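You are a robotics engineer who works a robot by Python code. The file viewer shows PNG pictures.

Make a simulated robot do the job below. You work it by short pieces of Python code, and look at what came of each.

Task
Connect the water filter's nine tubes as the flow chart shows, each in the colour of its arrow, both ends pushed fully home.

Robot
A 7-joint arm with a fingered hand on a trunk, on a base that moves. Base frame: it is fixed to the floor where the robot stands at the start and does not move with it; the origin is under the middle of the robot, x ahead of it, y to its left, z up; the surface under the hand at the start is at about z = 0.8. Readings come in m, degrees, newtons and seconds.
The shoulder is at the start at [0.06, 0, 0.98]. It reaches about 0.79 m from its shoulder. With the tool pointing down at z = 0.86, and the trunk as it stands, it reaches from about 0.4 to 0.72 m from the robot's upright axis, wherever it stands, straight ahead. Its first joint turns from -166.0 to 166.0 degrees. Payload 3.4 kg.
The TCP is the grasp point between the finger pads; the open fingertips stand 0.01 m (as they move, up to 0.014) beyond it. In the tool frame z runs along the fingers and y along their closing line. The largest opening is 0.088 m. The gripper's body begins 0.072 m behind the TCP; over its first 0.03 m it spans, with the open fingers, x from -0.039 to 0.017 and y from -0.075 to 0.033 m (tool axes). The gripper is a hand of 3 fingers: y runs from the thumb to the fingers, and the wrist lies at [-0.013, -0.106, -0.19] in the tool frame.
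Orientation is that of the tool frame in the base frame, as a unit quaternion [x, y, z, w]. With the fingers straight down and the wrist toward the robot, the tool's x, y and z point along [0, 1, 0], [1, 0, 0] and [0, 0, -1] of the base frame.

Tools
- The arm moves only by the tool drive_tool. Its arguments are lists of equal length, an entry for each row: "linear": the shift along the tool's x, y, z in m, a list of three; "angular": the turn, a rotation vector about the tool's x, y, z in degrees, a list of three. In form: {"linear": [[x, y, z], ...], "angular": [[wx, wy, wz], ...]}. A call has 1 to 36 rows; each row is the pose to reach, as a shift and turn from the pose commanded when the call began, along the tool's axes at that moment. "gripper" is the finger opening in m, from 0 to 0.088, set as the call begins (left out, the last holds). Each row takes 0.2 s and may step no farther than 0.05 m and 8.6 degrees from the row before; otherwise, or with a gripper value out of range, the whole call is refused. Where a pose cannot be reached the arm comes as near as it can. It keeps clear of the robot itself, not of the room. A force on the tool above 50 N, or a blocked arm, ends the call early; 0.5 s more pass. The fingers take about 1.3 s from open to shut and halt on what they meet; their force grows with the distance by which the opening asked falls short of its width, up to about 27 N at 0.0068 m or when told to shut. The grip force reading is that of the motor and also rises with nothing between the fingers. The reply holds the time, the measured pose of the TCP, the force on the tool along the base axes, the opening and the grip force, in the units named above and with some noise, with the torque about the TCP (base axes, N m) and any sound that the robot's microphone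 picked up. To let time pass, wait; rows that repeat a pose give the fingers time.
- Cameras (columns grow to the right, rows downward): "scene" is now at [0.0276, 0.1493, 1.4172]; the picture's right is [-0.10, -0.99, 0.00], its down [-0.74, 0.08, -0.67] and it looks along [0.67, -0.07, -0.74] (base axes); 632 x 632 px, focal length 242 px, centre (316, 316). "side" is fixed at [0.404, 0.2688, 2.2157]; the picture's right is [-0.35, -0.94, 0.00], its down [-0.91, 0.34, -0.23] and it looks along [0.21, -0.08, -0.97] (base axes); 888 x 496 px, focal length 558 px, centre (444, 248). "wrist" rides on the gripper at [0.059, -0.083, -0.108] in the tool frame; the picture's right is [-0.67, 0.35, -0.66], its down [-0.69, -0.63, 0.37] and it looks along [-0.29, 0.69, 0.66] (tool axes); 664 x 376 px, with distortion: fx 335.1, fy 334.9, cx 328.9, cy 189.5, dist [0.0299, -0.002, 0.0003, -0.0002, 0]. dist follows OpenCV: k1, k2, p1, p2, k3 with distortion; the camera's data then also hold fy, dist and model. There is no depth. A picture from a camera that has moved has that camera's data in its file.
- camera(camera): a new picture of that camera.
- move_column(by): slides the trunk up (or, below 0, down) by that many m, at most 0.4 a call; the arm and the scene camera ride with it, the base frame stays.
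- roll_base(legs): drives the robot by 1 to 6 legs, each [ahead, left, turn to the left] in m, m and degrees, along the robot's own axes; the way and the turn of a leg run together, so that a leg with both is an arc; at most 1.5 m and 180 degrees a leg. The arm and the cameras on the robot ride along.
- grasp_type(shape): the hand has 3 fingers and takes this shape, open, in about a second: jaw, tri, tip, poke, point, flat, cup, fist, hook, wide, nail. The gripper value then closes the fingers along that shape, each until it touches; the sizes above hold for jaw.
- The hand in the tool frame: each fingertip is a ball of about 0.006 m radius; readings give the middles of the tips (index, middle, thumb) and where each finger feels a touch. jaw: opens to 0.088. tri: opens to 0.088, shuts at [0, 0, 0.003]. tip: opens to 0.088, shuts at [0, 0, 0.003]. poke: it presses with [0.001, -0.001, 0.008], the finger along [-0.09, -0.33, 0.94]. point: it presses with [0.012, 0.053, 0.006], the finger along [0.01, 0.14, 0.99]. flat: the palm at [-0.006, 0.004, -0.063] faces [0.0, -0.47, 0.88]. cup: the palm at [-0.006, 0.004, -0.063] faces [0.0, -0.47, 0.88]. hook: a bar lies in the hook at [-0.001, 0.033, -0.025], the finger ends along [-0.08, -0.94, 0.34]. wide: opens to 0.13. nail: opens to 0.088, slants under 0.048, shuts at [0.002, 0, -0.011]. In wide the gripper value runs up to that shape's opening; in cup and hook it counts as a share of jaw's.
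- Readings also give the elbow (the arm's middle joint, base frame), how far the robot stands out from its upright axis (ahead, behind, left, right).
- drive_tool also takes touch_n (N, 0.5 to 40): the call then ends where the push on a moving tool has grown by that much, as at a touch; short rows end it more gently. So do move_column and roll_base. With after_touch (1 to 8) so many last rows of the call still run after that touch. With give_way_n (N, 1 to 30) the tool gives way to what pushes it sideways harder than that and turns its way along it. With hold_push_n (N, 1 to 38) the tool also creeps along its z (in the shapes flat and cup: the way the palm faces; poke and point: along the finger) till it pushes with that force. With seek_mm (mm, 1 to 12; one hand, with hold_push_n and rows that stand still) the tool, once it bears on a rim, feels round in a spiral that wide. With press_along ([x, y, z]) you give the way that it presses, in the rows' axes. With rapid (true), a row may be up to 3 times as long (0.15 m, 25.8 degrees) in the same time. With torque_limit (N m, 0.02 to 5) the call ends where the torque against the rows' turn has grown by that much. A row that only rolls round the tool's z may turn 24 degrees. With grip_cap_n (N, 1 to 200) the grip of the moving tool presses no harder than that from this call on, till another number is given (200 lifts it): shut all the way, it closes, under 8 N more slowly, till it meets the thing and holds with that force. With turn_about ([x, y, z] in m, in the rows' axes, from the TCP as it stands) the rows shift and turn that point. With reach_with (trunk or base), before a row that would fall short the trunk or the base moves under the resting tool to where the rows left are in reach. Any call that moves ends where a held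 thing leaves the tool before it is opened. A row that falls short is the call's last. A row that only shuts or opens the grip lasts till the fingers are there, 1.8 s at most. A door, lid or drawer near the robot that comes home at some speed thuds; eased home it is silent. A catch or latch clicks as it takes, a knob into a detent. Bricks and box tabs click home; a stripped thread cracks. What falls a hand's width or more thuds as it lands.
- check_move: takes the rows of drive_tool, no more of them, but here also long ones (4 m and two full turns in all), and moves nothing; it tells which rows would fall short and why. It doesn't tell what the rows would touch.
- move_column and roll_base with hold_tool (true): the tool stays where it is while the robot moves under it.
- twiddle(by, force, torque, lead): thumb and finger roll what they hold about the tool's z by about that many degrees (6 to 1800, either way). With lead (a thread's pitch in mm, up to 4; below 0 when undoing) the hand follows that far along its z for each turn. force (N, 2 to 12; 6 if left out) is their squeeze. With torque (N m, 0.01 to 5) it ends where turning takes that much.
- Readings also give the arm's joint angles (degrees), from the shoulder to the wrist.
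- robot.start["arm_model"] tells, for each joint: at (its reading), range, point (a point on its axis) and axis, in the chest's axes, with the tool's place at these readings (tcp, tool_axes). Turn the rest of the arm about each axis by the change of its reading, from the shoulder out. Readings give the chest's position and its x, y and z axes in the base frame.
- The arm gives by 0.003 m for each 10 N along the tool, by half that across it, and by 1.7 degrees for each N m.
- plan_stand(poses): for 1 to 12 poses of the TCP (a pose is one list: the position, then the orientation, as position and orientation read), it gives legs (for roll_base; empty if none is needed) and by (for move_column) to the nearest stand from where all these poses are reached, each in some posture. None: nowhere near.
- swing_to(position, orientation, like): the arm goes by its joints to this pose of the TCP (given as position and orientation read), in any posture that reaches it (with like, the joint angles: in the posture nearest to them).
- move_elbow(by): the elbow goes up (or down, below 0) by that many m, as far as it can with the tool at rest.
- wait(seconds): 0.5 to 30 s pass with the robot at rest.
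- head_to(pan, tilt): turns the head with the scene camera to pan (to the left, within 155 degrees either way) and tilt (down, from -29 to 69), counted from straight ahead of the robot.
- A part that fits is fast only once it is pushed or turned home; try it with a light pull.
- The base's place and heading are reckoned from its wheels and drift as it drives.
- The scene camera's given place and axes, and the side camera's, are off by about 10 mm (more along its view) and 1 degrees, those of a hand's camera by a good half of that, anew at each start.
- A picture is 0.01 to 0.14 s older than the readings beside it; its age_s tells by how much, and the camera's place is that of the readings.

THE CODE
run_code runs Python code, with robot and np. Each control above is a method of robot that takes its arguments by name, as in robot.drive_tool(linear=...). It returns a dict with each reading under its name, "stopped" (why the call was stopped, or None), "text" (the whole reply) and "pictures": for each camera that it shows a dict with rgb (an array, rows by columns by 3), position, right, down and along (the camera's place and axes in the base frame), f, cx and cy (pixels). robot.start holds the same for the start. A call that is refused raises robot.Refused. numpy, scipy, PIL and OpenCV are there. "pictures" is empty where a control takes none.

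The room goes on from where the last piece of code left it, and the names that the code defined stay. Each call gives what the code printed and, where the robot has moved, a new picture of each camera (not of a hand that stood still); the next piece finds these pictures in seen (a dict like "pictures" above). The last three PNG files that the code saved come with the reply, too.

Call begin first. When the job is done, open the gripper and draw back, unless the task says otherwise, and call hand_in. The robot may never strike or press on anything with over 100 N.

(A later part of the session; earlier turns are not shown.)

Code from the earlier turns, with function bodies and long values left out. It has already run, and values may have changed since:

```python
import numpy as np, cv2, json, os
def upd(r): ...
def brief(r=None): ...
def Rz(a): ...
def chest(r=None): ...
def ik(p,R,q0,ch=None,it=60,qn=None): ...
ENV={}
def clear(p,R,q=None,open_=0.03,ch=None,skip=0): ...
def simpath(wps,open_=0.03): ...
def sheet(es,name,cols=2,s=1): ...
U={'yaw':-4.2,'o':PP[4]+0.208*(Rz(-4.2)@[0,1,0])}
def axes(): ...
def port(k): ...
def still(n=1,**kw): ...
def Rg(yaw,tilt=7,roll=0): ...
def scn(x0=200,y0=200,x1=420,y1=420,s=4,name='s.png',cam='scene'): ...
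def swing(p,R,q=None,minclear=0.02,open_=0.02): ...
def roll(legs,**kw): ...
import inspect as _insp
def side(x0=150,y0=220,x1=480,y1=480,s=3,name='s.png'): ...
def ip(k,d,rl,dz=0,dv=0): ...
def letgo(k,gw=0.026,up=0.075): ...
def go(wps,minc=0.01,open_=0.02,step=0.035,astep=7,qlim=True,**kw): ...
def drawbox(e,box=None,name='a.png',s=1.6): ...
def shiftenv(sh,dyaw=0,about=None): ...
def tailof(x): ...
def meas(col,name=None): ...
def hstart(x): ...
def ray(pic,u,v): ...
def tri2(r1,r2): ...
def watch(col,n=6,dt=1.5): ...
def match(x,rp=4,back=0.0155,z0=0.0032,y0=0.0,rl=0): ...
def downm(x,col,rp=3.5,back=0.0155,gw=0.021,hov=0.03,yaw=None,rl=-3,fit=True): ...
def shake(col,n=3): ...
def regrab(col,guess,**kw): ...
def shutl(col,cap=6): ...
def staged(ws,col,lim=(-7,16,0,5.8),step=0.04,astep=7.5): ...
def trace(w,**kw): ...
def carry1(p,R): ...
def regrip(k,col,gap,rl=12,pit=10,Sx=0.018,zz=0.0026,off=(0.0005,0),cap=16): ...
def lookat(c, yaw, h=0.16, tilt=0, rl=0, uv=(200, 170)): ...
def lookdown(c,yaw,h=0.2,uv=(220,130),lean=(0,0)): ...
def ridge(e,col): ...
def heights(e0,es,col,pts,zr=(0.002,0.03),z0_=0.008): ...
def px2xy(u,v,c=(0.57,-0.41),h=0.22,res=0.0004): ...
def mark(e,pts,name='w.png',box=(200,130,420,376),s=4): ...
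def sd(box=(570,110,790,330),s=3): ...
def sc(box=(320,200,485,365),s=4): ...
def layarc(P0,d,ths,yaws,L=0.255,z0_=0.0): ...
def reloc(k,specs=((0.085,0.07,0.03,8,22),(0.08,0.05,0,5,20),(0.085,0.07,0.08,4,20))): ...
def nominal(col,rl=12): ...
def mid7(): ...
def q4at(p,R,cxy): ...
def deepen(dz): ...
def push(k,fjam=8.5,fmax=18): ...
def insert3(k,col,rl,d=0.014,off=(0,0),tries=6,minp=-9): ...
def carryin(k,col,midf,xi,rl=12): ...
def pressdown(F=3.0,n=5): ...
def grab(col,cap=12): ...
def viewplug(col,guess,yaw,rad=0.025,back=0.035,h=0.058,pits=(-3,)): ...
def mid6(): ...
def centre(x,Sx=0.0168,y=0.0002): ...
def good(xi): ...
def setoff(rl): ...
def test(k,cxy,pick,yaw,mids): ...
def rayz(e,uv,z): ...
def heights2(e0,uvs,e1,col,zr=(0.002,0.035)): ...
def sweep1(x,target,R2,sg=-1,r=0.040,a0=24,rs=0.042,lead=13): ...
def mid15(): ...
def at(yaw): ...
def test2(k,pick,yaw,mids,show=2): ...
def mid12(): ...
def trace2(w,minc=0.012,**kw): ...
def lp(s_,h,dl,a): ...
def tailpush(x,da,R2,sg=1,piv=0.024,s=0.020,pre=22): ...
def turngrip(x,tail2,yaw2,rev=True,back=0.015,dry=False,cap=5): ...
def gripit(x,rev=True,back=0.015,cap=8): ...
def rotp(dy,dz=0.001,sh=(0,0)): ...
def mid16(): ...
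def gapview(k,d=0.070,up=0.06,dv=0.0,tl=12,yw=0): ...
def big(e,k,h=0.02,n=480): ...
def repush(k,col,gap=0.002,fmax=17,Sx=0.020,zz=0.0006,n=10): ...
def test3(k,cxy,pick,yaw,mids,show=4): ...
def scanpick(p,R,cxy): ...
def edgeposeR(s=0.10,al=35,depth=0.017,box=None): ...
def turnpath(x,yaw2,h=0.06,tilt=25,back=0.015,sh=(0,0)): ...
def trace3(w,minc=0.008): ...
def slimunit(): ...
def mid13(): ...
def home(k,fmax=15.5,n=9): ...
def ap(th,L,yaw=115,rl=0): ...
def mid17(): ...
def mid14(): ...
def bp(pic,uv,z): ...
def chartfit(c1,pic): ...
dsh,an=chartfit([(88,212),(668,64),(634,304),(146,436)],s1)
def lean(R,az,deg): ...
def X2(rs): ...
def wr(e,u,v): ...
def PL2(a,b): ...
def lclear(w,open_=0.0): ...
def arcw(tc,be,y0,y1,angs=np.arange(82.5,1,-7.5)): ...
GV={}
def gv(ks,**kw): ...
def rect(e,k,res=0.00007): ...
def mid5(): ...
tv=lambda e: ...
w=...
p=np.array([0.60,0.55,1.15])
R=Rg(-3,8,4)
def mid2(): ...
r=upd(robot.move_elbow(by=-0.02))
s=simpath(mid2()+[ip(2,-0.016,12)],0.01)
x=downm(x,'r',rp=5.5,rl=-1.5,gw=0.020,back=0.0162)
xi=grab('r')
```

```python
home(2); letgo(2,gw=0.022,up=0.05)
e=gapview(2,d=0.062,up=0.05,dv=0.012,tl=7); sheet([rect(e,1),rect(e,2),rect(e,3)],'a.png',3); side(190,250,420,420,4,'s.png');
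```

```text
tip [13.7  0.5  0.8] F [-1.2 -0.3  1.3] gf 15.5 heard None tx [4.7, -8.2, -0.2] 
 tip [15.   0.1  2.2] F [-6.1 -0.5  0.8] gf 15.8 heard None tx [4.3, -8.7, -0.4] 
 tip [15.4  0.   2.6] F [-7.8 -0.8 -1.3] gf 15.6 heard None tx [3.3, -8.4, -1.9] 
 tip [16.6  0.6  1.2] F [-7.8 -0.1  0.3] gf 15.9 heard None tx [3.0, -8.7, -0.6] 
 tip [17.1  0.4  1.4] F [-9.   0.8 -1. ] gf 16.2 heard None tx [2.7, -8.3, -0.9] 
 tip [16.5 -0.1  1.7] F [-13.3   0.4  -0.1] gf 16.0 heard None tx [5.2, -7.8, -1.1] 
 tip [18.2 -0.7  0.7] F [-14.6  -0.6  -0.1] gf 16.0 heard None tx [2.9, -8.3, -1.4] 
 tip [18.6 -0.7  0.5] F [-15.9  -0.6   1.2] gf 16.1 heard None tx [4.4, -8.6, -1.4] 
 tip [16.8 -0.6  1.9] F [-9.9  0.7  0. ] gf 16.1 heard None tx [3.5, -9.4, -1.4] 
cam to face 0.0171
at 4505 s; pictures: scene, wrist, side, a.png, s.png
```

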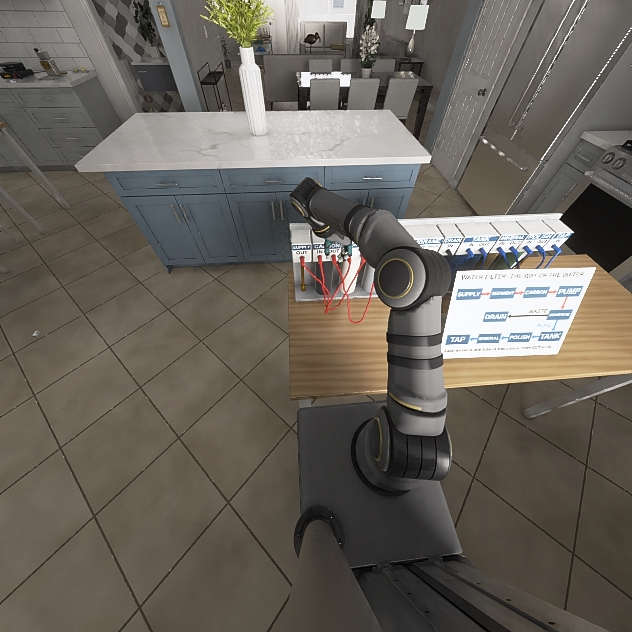

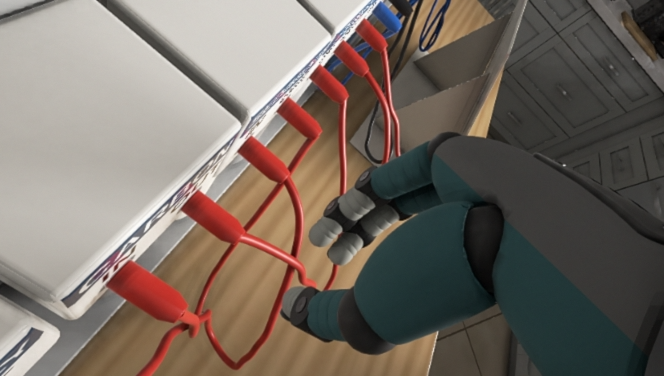

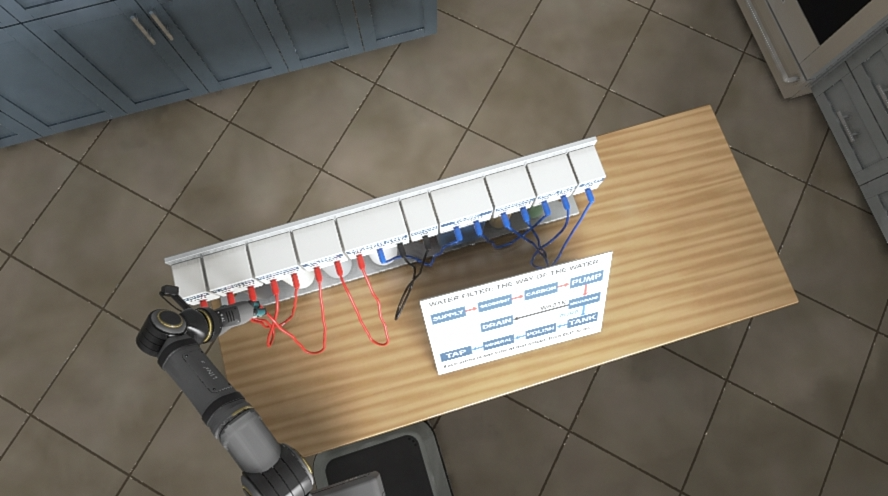

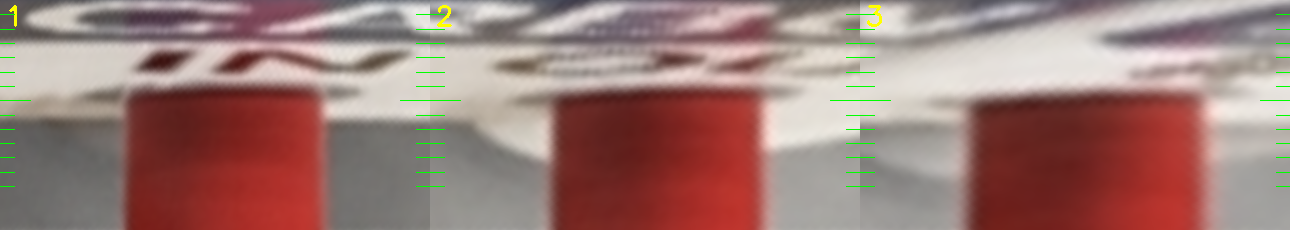

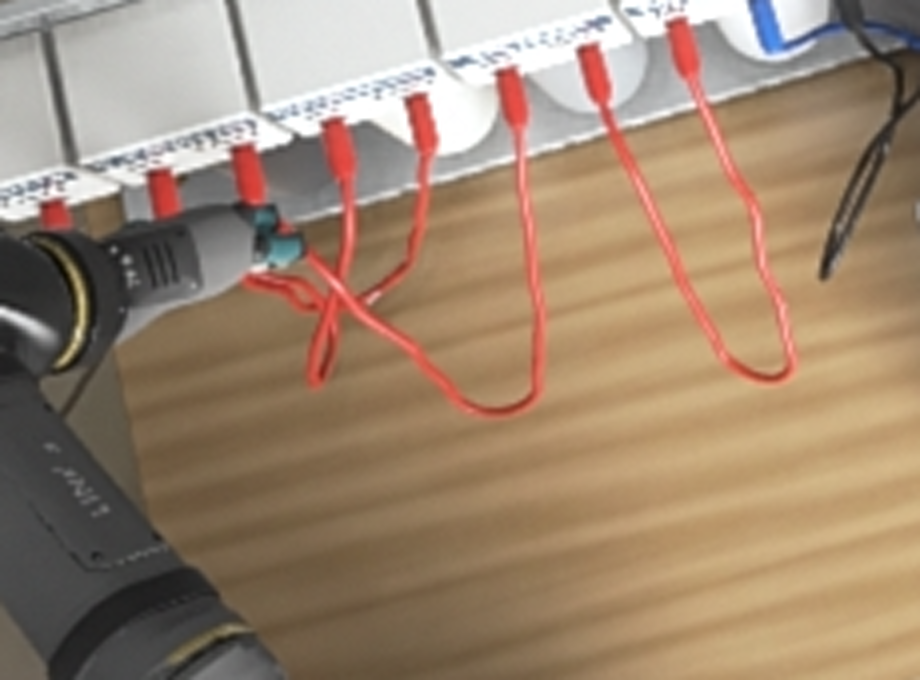

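```python
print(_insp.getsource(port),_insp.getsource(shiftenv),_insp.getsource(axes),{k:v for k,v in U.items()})
p=np.array([0.58,0.55,1.17]);R=Rg(-3,8,4); go([((0.63,0.565,1.11),R),(p,R)],qlim=False); swing(p,R,q=ik(p,R,[5,15,15,80,-40,88,105])[0])
roll([[-0.012,0,0],[0.002,0.08,0]]); roll([[0.011,0,0]])
e=gapview(0,d=0.062,up=0.05,dv=0.012,tl=7); e2=gapview(0,d=0.062,up=0.05,dv=-0.04,tl=7); sheet([rect(e,0),rect(e,1),rect(e2,0),rect(e2,1)],'a.png',2)
nominal('r'); print(q4at(*ip(0,-0.018,12),chest()[0][:2]))
```

```text
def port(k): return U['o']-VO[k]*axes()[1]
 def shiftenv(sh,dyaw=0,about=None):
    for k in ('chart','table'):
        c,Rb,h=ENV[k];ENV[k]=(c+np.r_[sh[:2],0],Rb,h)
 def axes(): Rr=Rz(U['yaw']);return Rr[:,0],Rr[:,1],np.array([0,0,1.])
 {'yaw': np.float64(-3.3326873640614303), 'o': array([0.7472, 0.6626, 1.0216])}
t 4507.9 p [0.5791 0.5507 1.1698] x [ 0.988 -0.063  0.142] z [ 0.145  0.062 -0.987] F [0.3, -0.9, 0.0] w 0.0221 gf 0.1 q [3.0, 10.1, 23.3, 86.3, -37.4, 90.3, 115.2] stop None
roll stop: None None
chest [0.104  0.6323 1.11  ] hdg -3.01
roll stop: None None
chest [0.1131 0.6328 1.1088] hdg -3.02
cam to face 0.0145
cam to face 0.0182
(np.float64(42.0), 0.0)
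at 4516 s; pictures: scene, wrist, side, a.png
```

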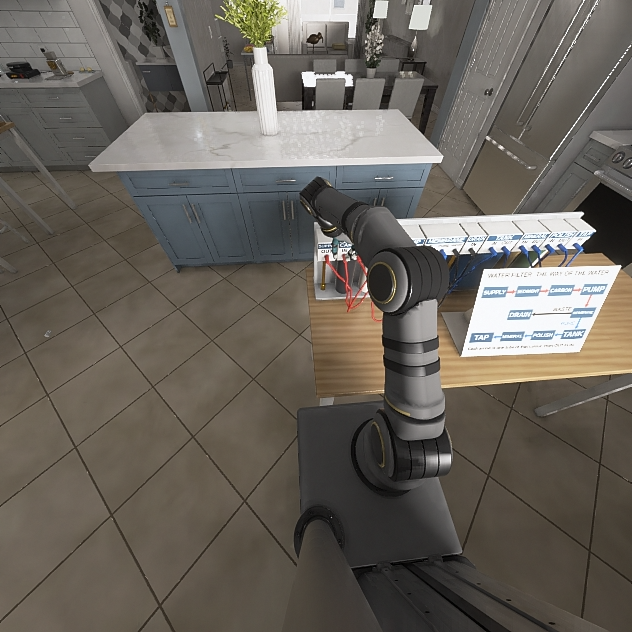

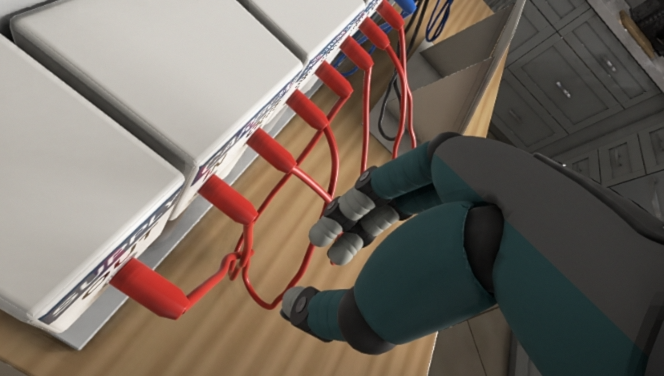

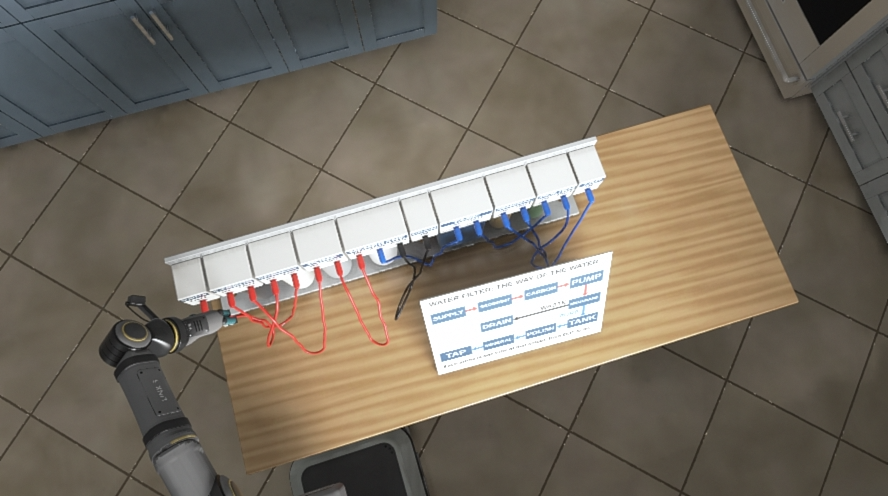

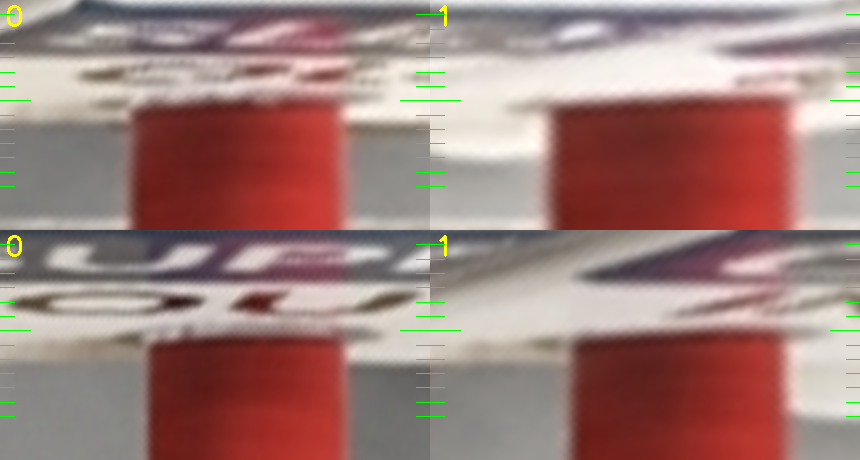

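```python
N,V,Z=axes(); U['o']=U['o']-V*0.0015
nominal('r'); go([ip(0,0.035,12,0.06)],minc=0.004,qlim=False)
repush(0,'r',gap=0.001,fmax=14.5)
e=gapview(0,d=0.062,up=0.05,dv=-0.03,tl=7); sheet([rect(e,0),rect(e,1),rect(e,2)],'a.png',3)
```

```text
F [ 0.5 -0.5  0.3] [[0.005, 0.0073, 0.0036], [-0.0076, 0.0056, 0.0034], [-0.0004, -0.0078, 0.0027]] 0.0065
gf 16.3
 tip [15.1 -0.7  2.3] F [-1.2  0.   1. ] gf 16.0 heard None tx [5.3, -8.1, 0.4] 
 tip [16.6  0.7  2.4] F [-1.9 -0.   0.6] gf 15.9 heard None tx [4.4, -7.5, -0.1] 
 tip [15.7 -0.3  2.8] F [-5.7 -0.5  0.1] gf 15.6 heard None tx [4.5, -8.8, -0.8] 
 tip [16.1 -0.4  2.6] F [-7.4 -1.2  0.1] gf 16.0 heard None tx [4.2, -9.4, -1.3] 
 tip [17.7 -0.7  1. ] F [-9.2 -0.9  0.2] gf 15.7 heard None tx [4.4, -9.3, -1.7] 
 tip [18.  -1.7  1.5] F [-10.6  -0.9   0.2] gf 16.6 heard None tx [4.0, -10.4, -1.5] 
 tip [19.2 -1.2  2.9] F [-12.4  -1.2  -0.3] gf 16.3 heard None tx [3.1, -9.7, -2.8] 
 tip [19.6 -1.3  2.9] F [-13.2   0.7  -0.4] gf 16.0 heard None tx [3.9, -10.2, -3.7] 
 tip [20.3 -1.7  2.7] F [-14.5  -0.6  -0. ] gf 15.9 heard None tx [4.3, -9.4, -3.7] 
 tip [20.1 -1.4  2.9] F [-14.4   0.9  -0.4] gf 15.6 heard None tx [3.8, -10.3, -3.9] 
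 tip [20.6 -1.8  2.4] F [-11.1   0.9   1.9] gf 15.4 heard None tx [4.5, -9.0, -3.8] 
cam to face 0.0129
at 4538 s; pictures: scene, wrist, side, a.png
```

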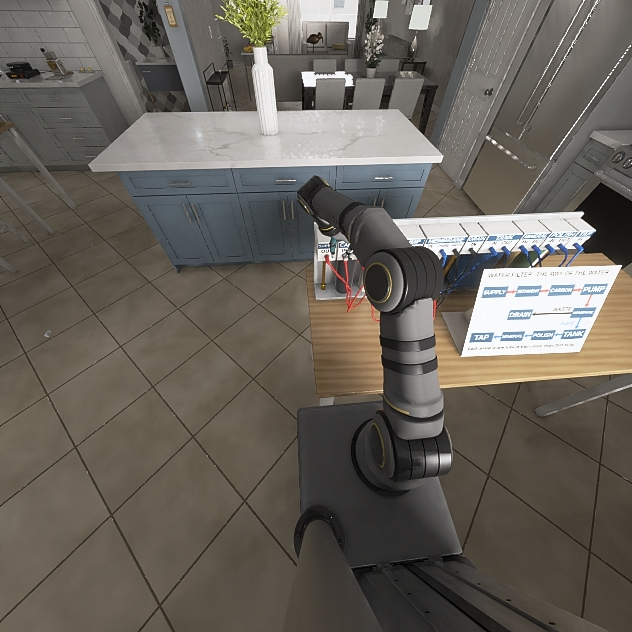

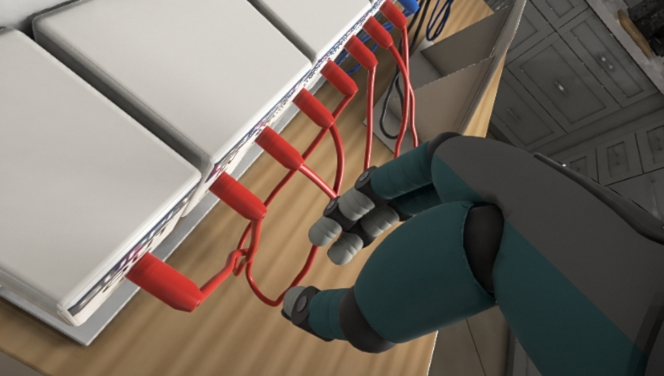

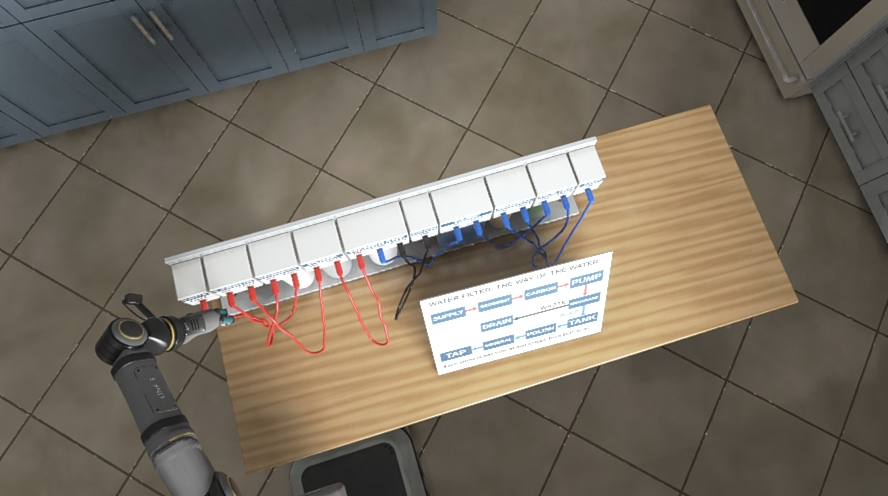

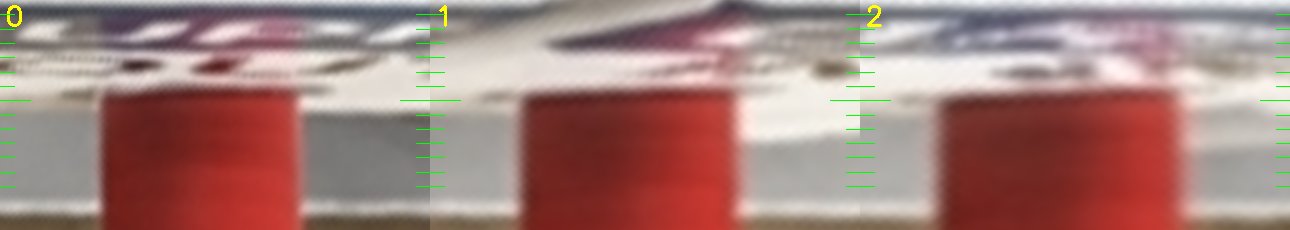

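```python
p=np.array([0.585,0.63,1.18]);R=Rg(-3,8,4); go([((0.64,0.63,1.11),R),(p,R)],qlim=False)
roll([[-0.014,0,0],[-0.009,-0.47,0]])
N,V,Z=axes(); U['o']=U['o']+V*0.009-N*0.002
brief(); e=gapview(11,d=0.066,up=0.055,dv=0.0,tl=7); sheet([rect(e,10),rect(e,11),rect(e,12)],'a.png',3)
```

```text
roll stop: None None
chest [0.0696 0.1758 1.1075] hdg -2.20
t 4543.6 p [0.5376 0.1816 1.1798] x [ 0.989 -0.049  0.138] z [ 0.141  0.065 -0.988] F [0.5, -0.6, 0.2] w 0.0205 gf 0.0 q [0.7, 9.7, 20.7, 84.7, -36.8, 91.7, 113.6] stop None
cam to face 0.02
at 4546 s; pictures: scene, wrist, side, a.png
```

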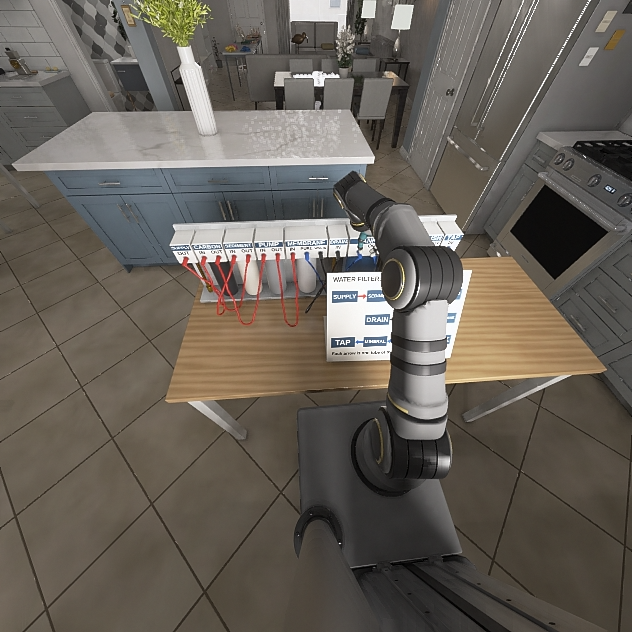

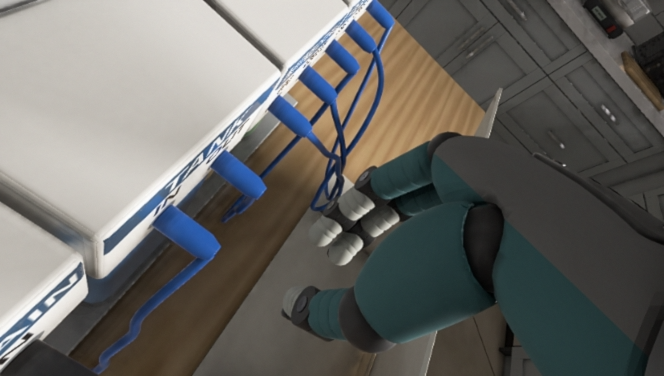

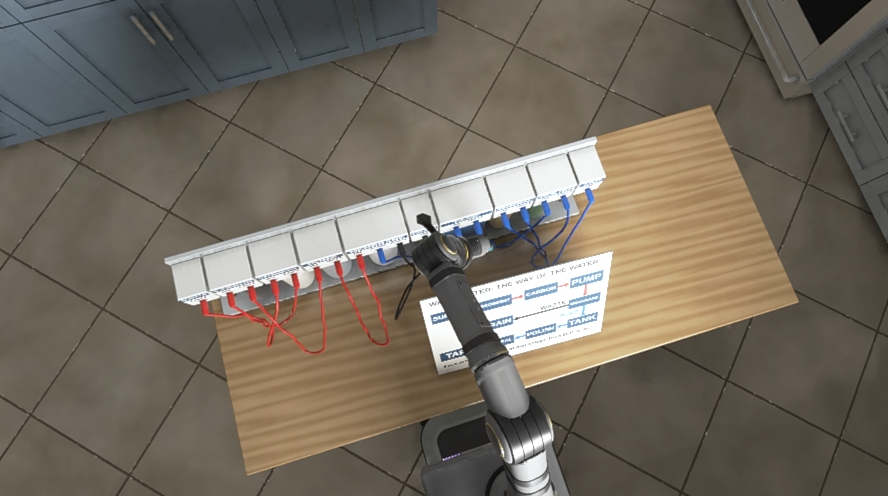

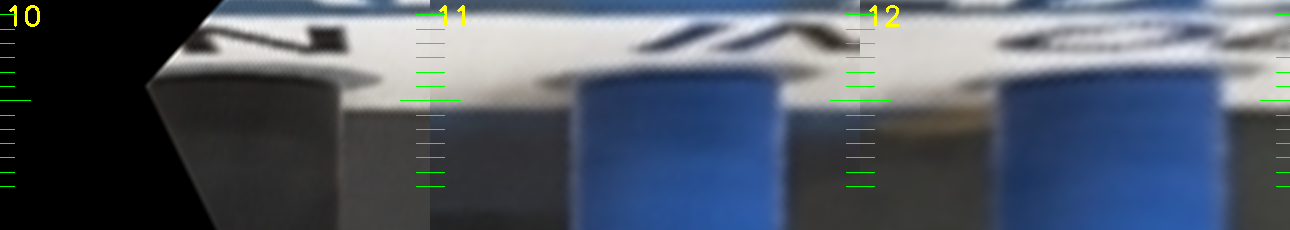

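```python
U['o']=U['o']+N*0.0016-V*0.002
ims=[]
for k in (9,10,11,12,13,14,15,16):
    try: e=gapview(k,d=0.063,up=0.05,dv=-0.02,tl=7); GV[k]=e; ims.append(rect(e,k))
    except Exception as ex: print(k,'ERR',ex)
sheet(ims,'a.png',3); brief()
```

```text
cam to face 0.0182
cam to face 0.0149
cam to face 0.0175
cam to face 0.0137
cam to face 0.017
cam to face 0.0156
cam to face 0.0145
cam to face 0.0191
t 4557.5 p [ 0.6328 -0.1646  1.0716] x [ 0.989 -0.077  0.123] z [ 0.132  0.135 -0.982] F [-0.1, -0.5, -0.4] w 0.0205 gf 0.1 q [30.8, 52.7, 12.0, 38.1, -34.8, 74.0, 74.2] stop None
at 4558 s; pictures: scene, wrist, side, a.png
```

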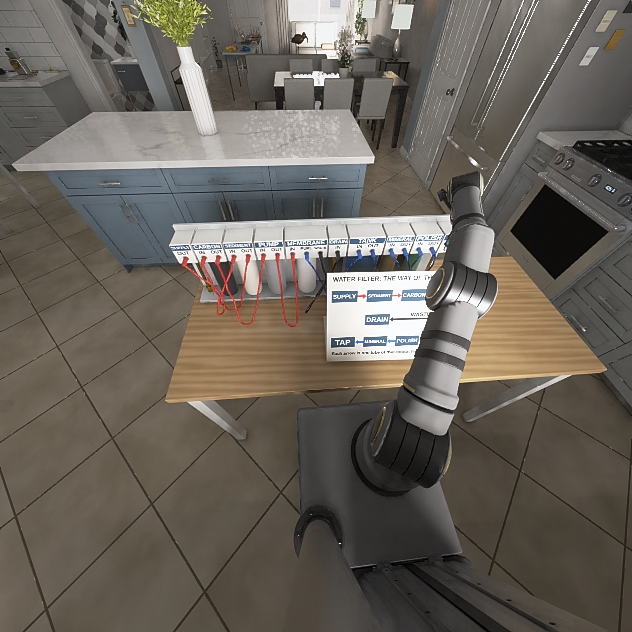

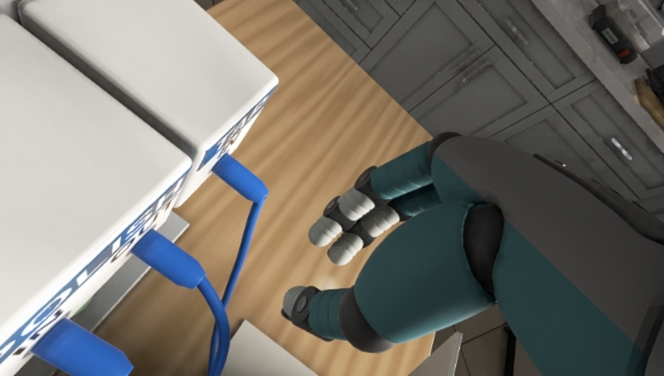

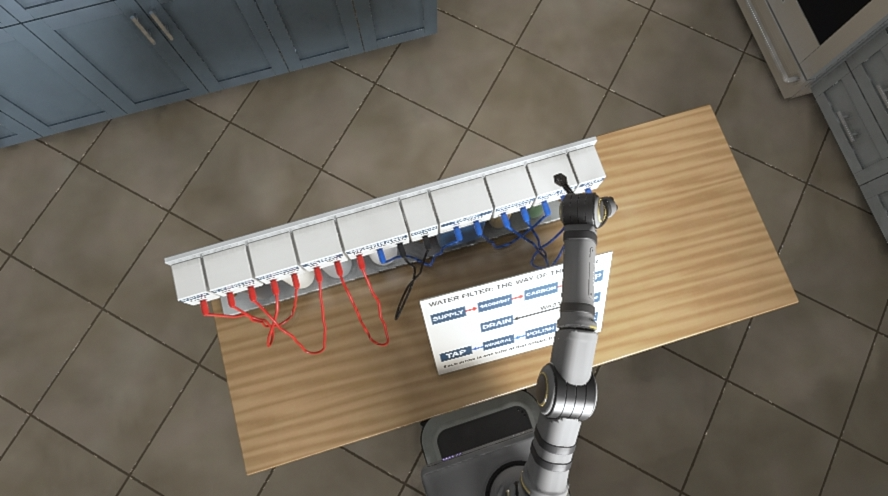

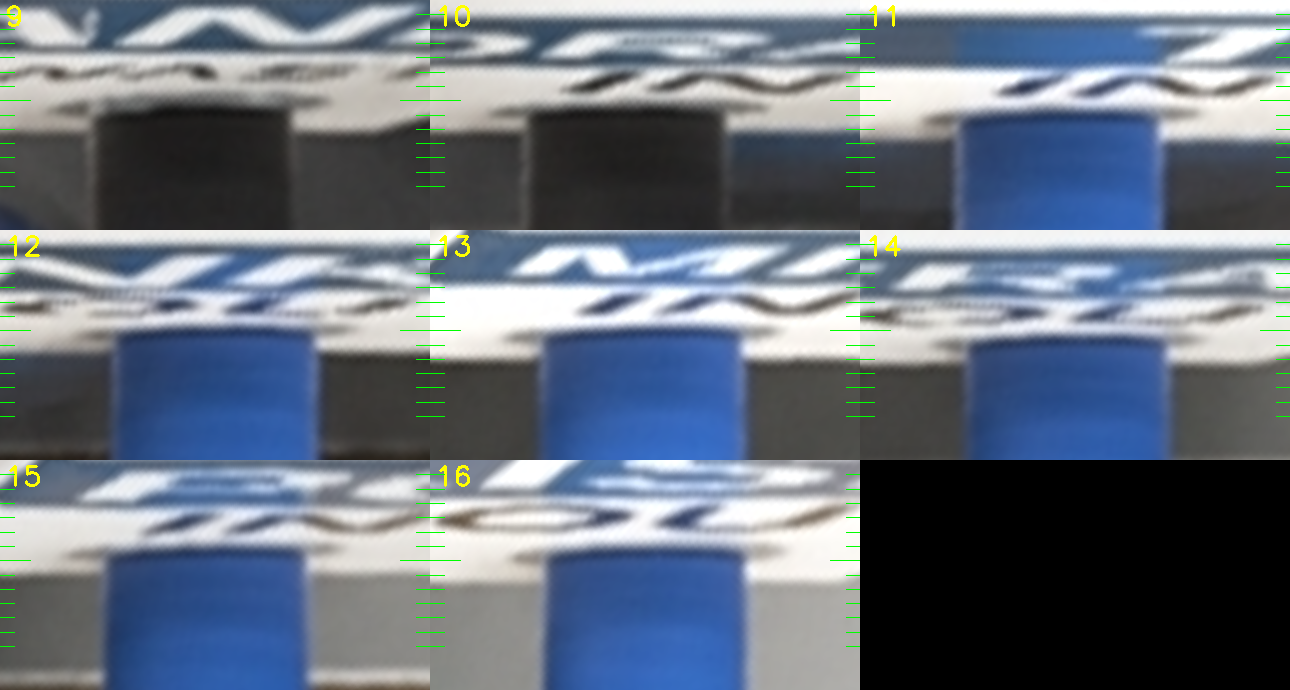

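```python
ims=[rect(GV[16],17)]
try: e=gapview(17,d=0.066,up=0.05,dv=0.02,tl=10); ims.append(rect(e,17))
except Exception as ex: print('ERR',ex)
sheet(ims,'a.png',2); nominal('k'); print(q4at(*ip(9,-0.018,12),chest()[0][:2]),q4at(*ip(9,-0.018,12),chest()[0][:2]+[0.012,0.06]))
```

```text
cam to face 0.025
(np.float64(8.0), 0.0052) (np.float64(41.0), 0.0)
at 4559 s; pictures: scene, wrist, side, a.png
```

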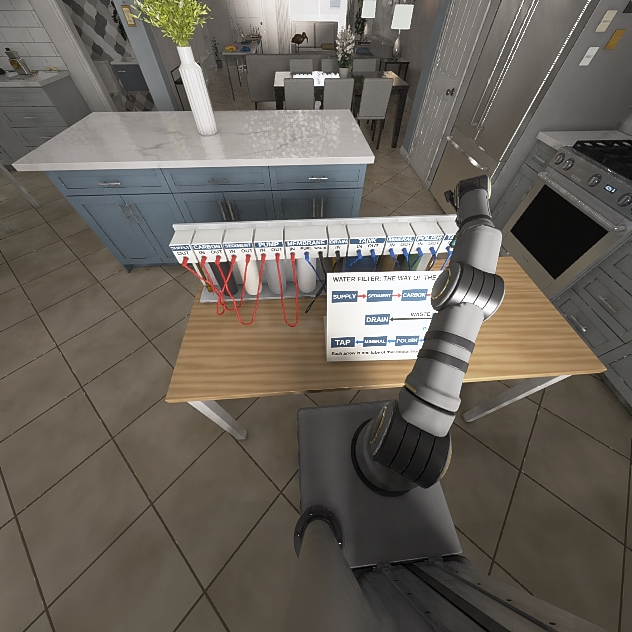

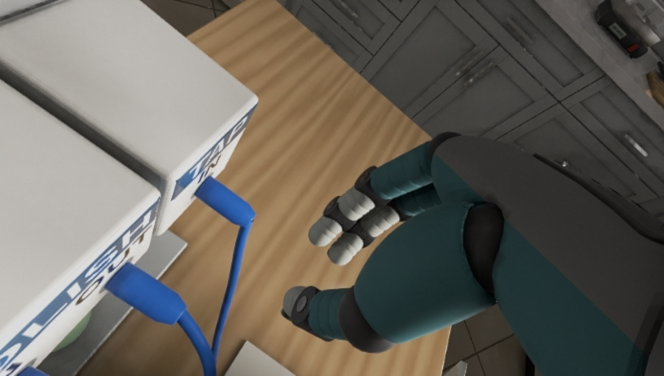

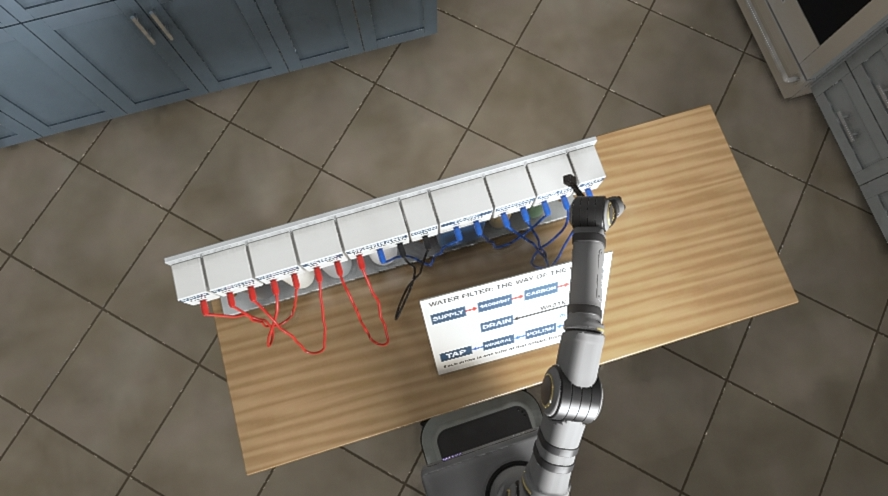

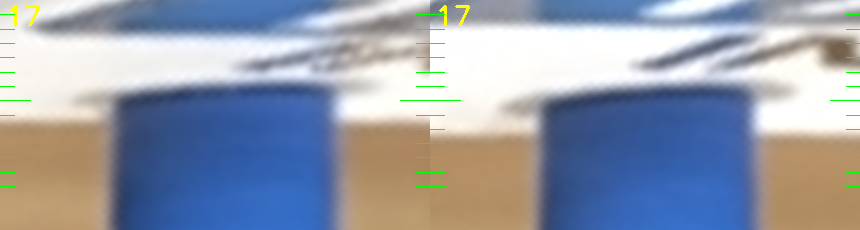

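```python
print(q4at(*ip(9,-0.018,12),np.array([0.09,0.36])))
p=np.array([0.54,0.15,1.18]);R=Rg(-3,8,4); go([((0.61,-0.16,1.13),R),((0.56,-0.05,1.18),R),(p,R)],qlim=False)
roll([[0.002,0.185,0]]); roll([[0.012,0,0]])
N,V,Z=axes(); U['o']=U['o']-V*0.003
e=gapview(9,d=0.064,up=0.05,dv=-0.01,tl=7); sheet([rect(e,8),rect(e,9),rect(e,10)],'a.png',3)
```

```text
(np.float64(47.0), 0.0)
roll stop: None None
chest [0.0778 0.357  1.1079] hdg -2.26
roll stop: None None
chest [0.091  0.355  1.1073] hdg -2.26
cam to face 0.0156
at 4569 s; pictures: scene, wrist, side, a.png
```

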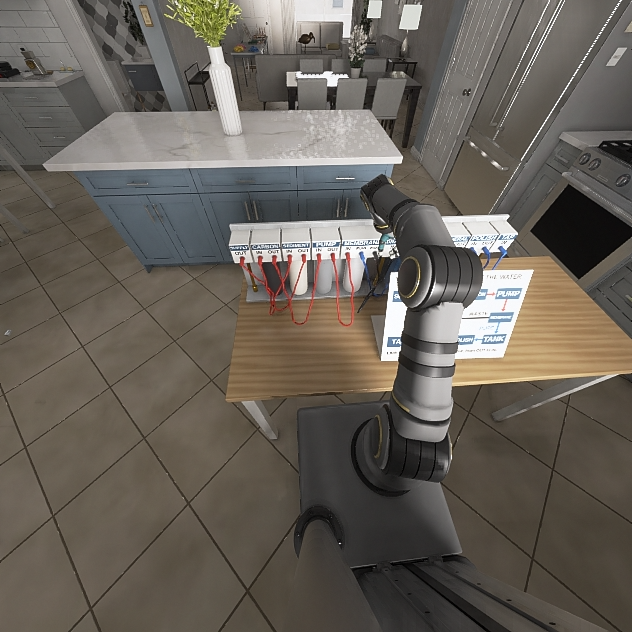

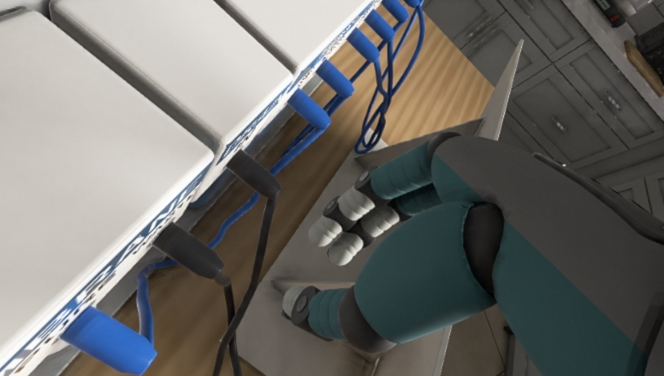

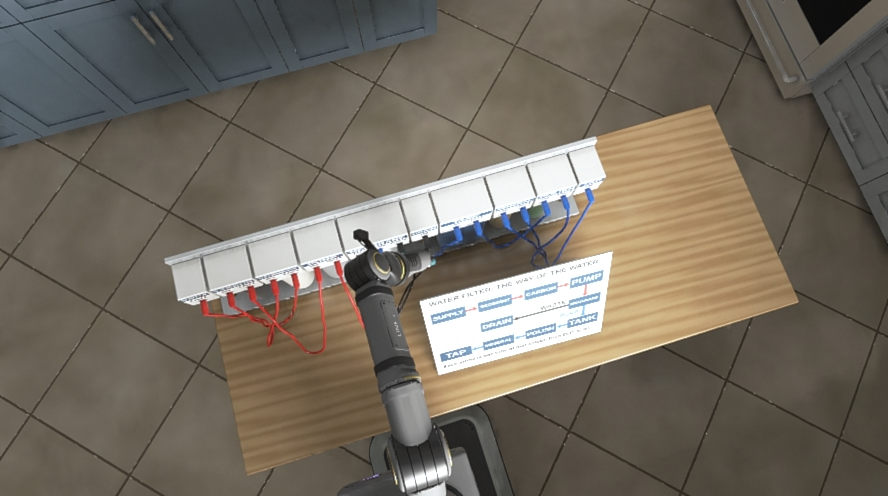

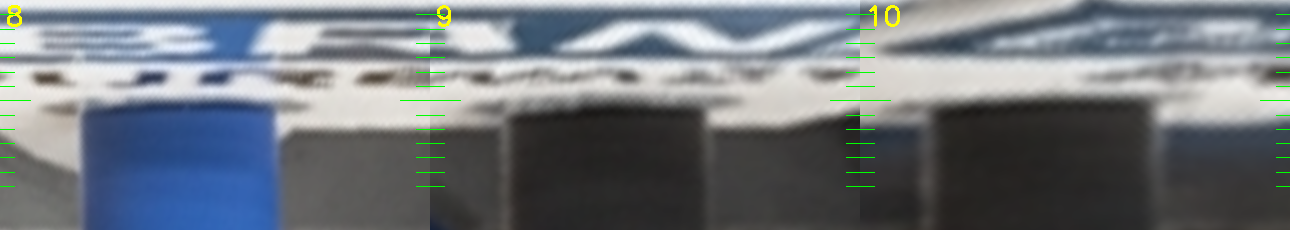

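```python
U['o']=U['o']+V*0.0025-N*0.0003
nominal('k'); go([ip(9,0.035,12,0.06)],minc=0.004,qlim=False)
repush(9,'k',gap=0.001,fmax=14.5)
e=gapview(9,d=0.064,up=0.05,dv=-0.015,tl=7); e2=gapview(7,d=0.064,up=0.05,dv=-0.015,tl=7); e3=gapview(5,d=0.064,up=0.05,dv=-0.015,tl=7)
sheet([rect(e,8),rect(e,9),rect(e,10),rect(e2,6),rect(e2,7),rect(e2,8),rect(e3,4),rect(e3,5),rect(e3,6)],'a.png',3)
```

```text
F [ 0.6 -0.8 -0.1] [[0.0039, 0.0083, 0.0026], [-0.0083, 0.0066, 0.0007], [0.0012, -0.0061, 0.0016]] 0.0092
gf 15.8
 tip [13.8  2.6  0.4] F [-1.6 -0.2  0.1] gf 16.2 heard None tx [4.2, -7.9, -0.3] 
 tip [14.3  2.1  0.4] F [-4.2  0.2 -0.4] gf 16.1 heard None tx [3.5, -8.7, -0.9] 
 tip [14.6  0.9  1. ] F [-6.5 -0.7 -0. ] gf 16.2 heard None tx [3.2, -7.9, -1.2] 
 tip [16.6  0.9  0.6] F [-8.5  0.   0.1] gf 16.2 heard None tx [3.0, -7.9, -1.9] 
 tip [16.9  0.8  0.7] F [-10.    0.1   0.1] gf 15.6 heard None tx [2.5, -7.8, -2.1] 
 tip [17.1  1.1  0.9] F [-10.8  -0.8  -0. ] gf 16.3 heard None tx [2.6, -7.7, -2.5] 
 tip [16.6  0.7  0.3] F [-14.1  -0.2  -0.1] gf 15.8 heard None tx [2.8, -8.0, -2.5] 
 tip [18.9  0.1  1.2] F [-15.1   0.3  -0.4] gf 15.6 heard None tx [2.8, -9.1, -3.7] 
 tip [18.6  0.4  1. ] F [-11.1  -0.3   0.1] gf 16.1 heard None tx [2.9, -9.1, -3.1] 
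cam to face 0.0177
cam to face 0.0197
cam to face 0.0162
at 4594 s; pictures: scene, wrist, side, a.png
```

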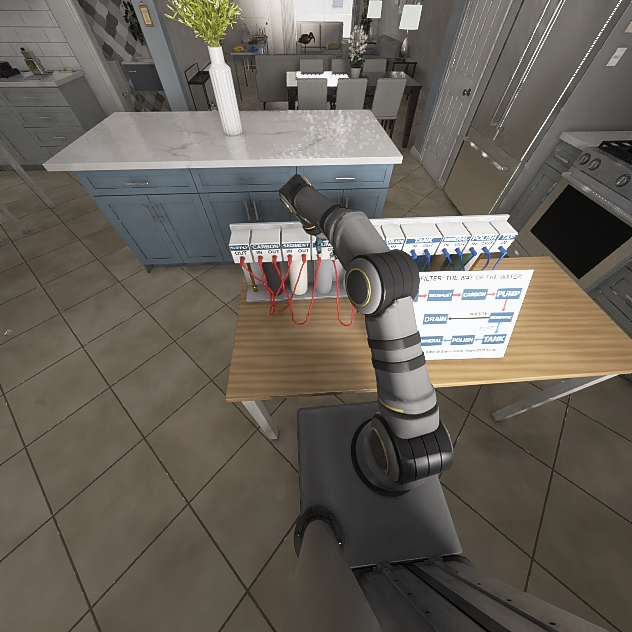

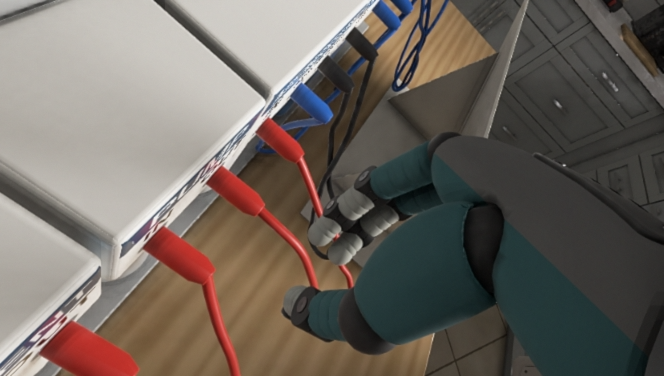

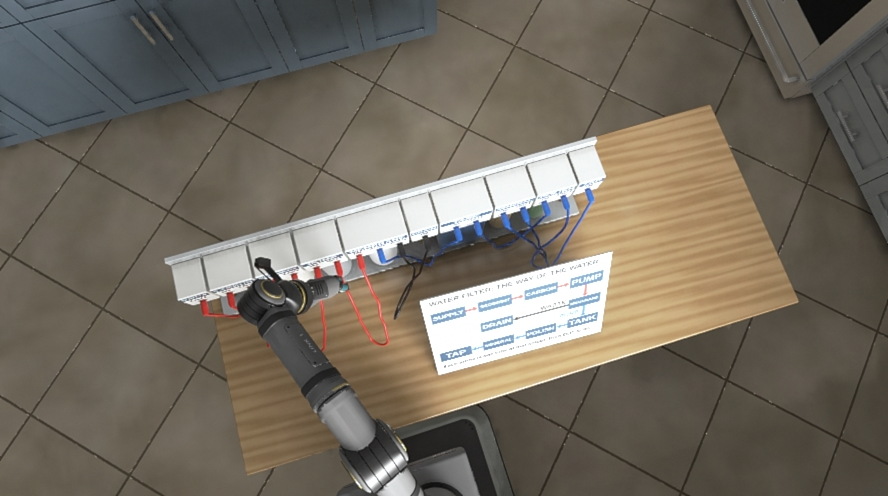

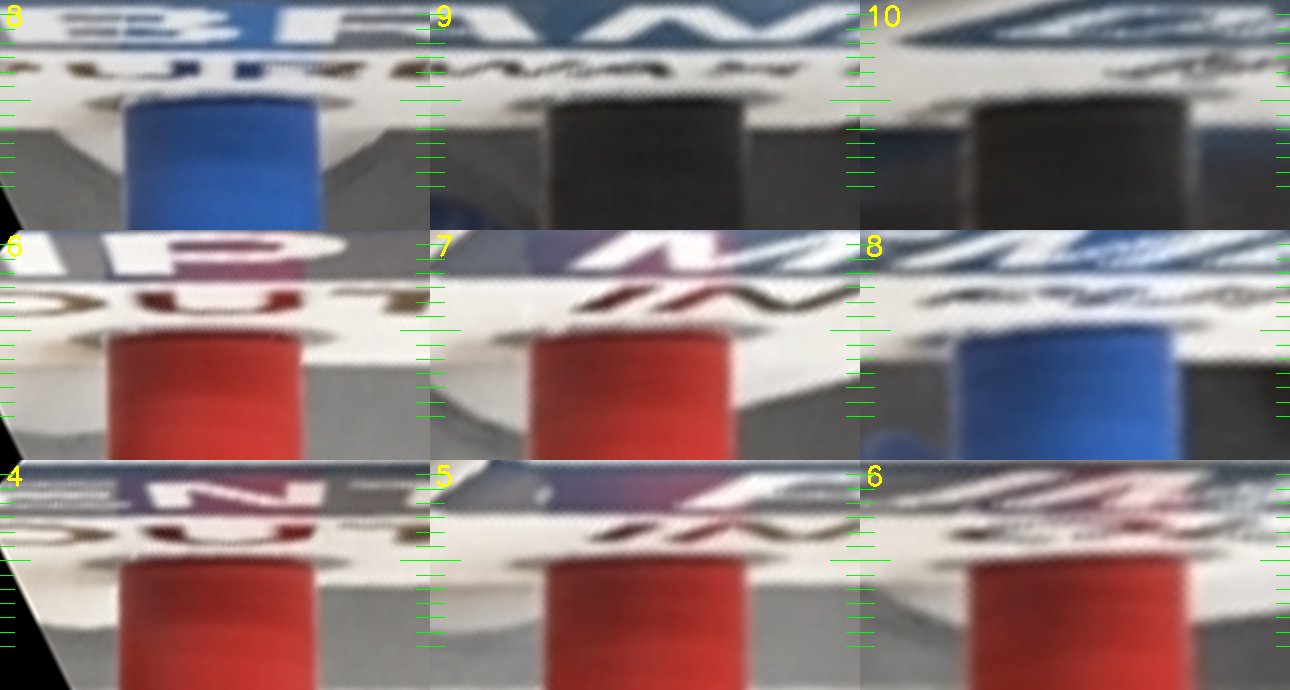

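```python
p=np.array([0.57,0.36,1.18]);R=Rg(-3,8,4); go([((0.63,0.39,1.12),R),(p,R)],qlim=False)
roll([[-0.13,0,0],[0,-0.12,0]]); upd(robot.grasp_type(shape='poke'))
cc,cRm,chs=ENV['chart']; cc=cc+[0,0.005,0]; ENV['chart']=(cc,cRm,chs); c0,c1,c2=cRm.T
s_=(0.828-cc[2])/c1[2]; P=cc+c0*(chs[0]-0.095)+c1*s_-c2*0.003
dP=-np.r_[dsh,0]+(Rz(-an)-np.eye(3))@(P-cc); print(P,dP)
RPu=lean(Rg(60,0,0),-10,20); tipo=RPu@np.array([0.002,-0.0012,0.0021]); pc=P-c2*0.006-tipo
print(clear(pc-[0.01,0,0],RPu,None,0.0))
w=[((0.40,0.22,1.10),Rg(20,8,0)),(pc+[-0.05,0,0.12],RPu),(pc+[-0.03,0,0],RPu)]; print(simpath(w,0.0))
e=scn(250,200,520,420,3); drawbox(e,name='a.png')
```

```text
roll stop: None None
chest [-0.0432  0.2412  1.1075] hdg -2.13
[0.4287 0.1596 0.8295] [ 0.0683 -0.      0.    ]
{'table': 0.0279, 'unit': 0.2875, 'chart': 0.0019, 'low': 0.2999}
({'table': 0.0279, 'unit': 0.297, 'chart': 0.0192, 'low': 0.3199}, 0.0345, array([  32.,   43.,   24.,  142., -162.,   61.,  170.]), 2.0)
at 4601 s; pictures: scene, wrist, side, s.png, a.png
```

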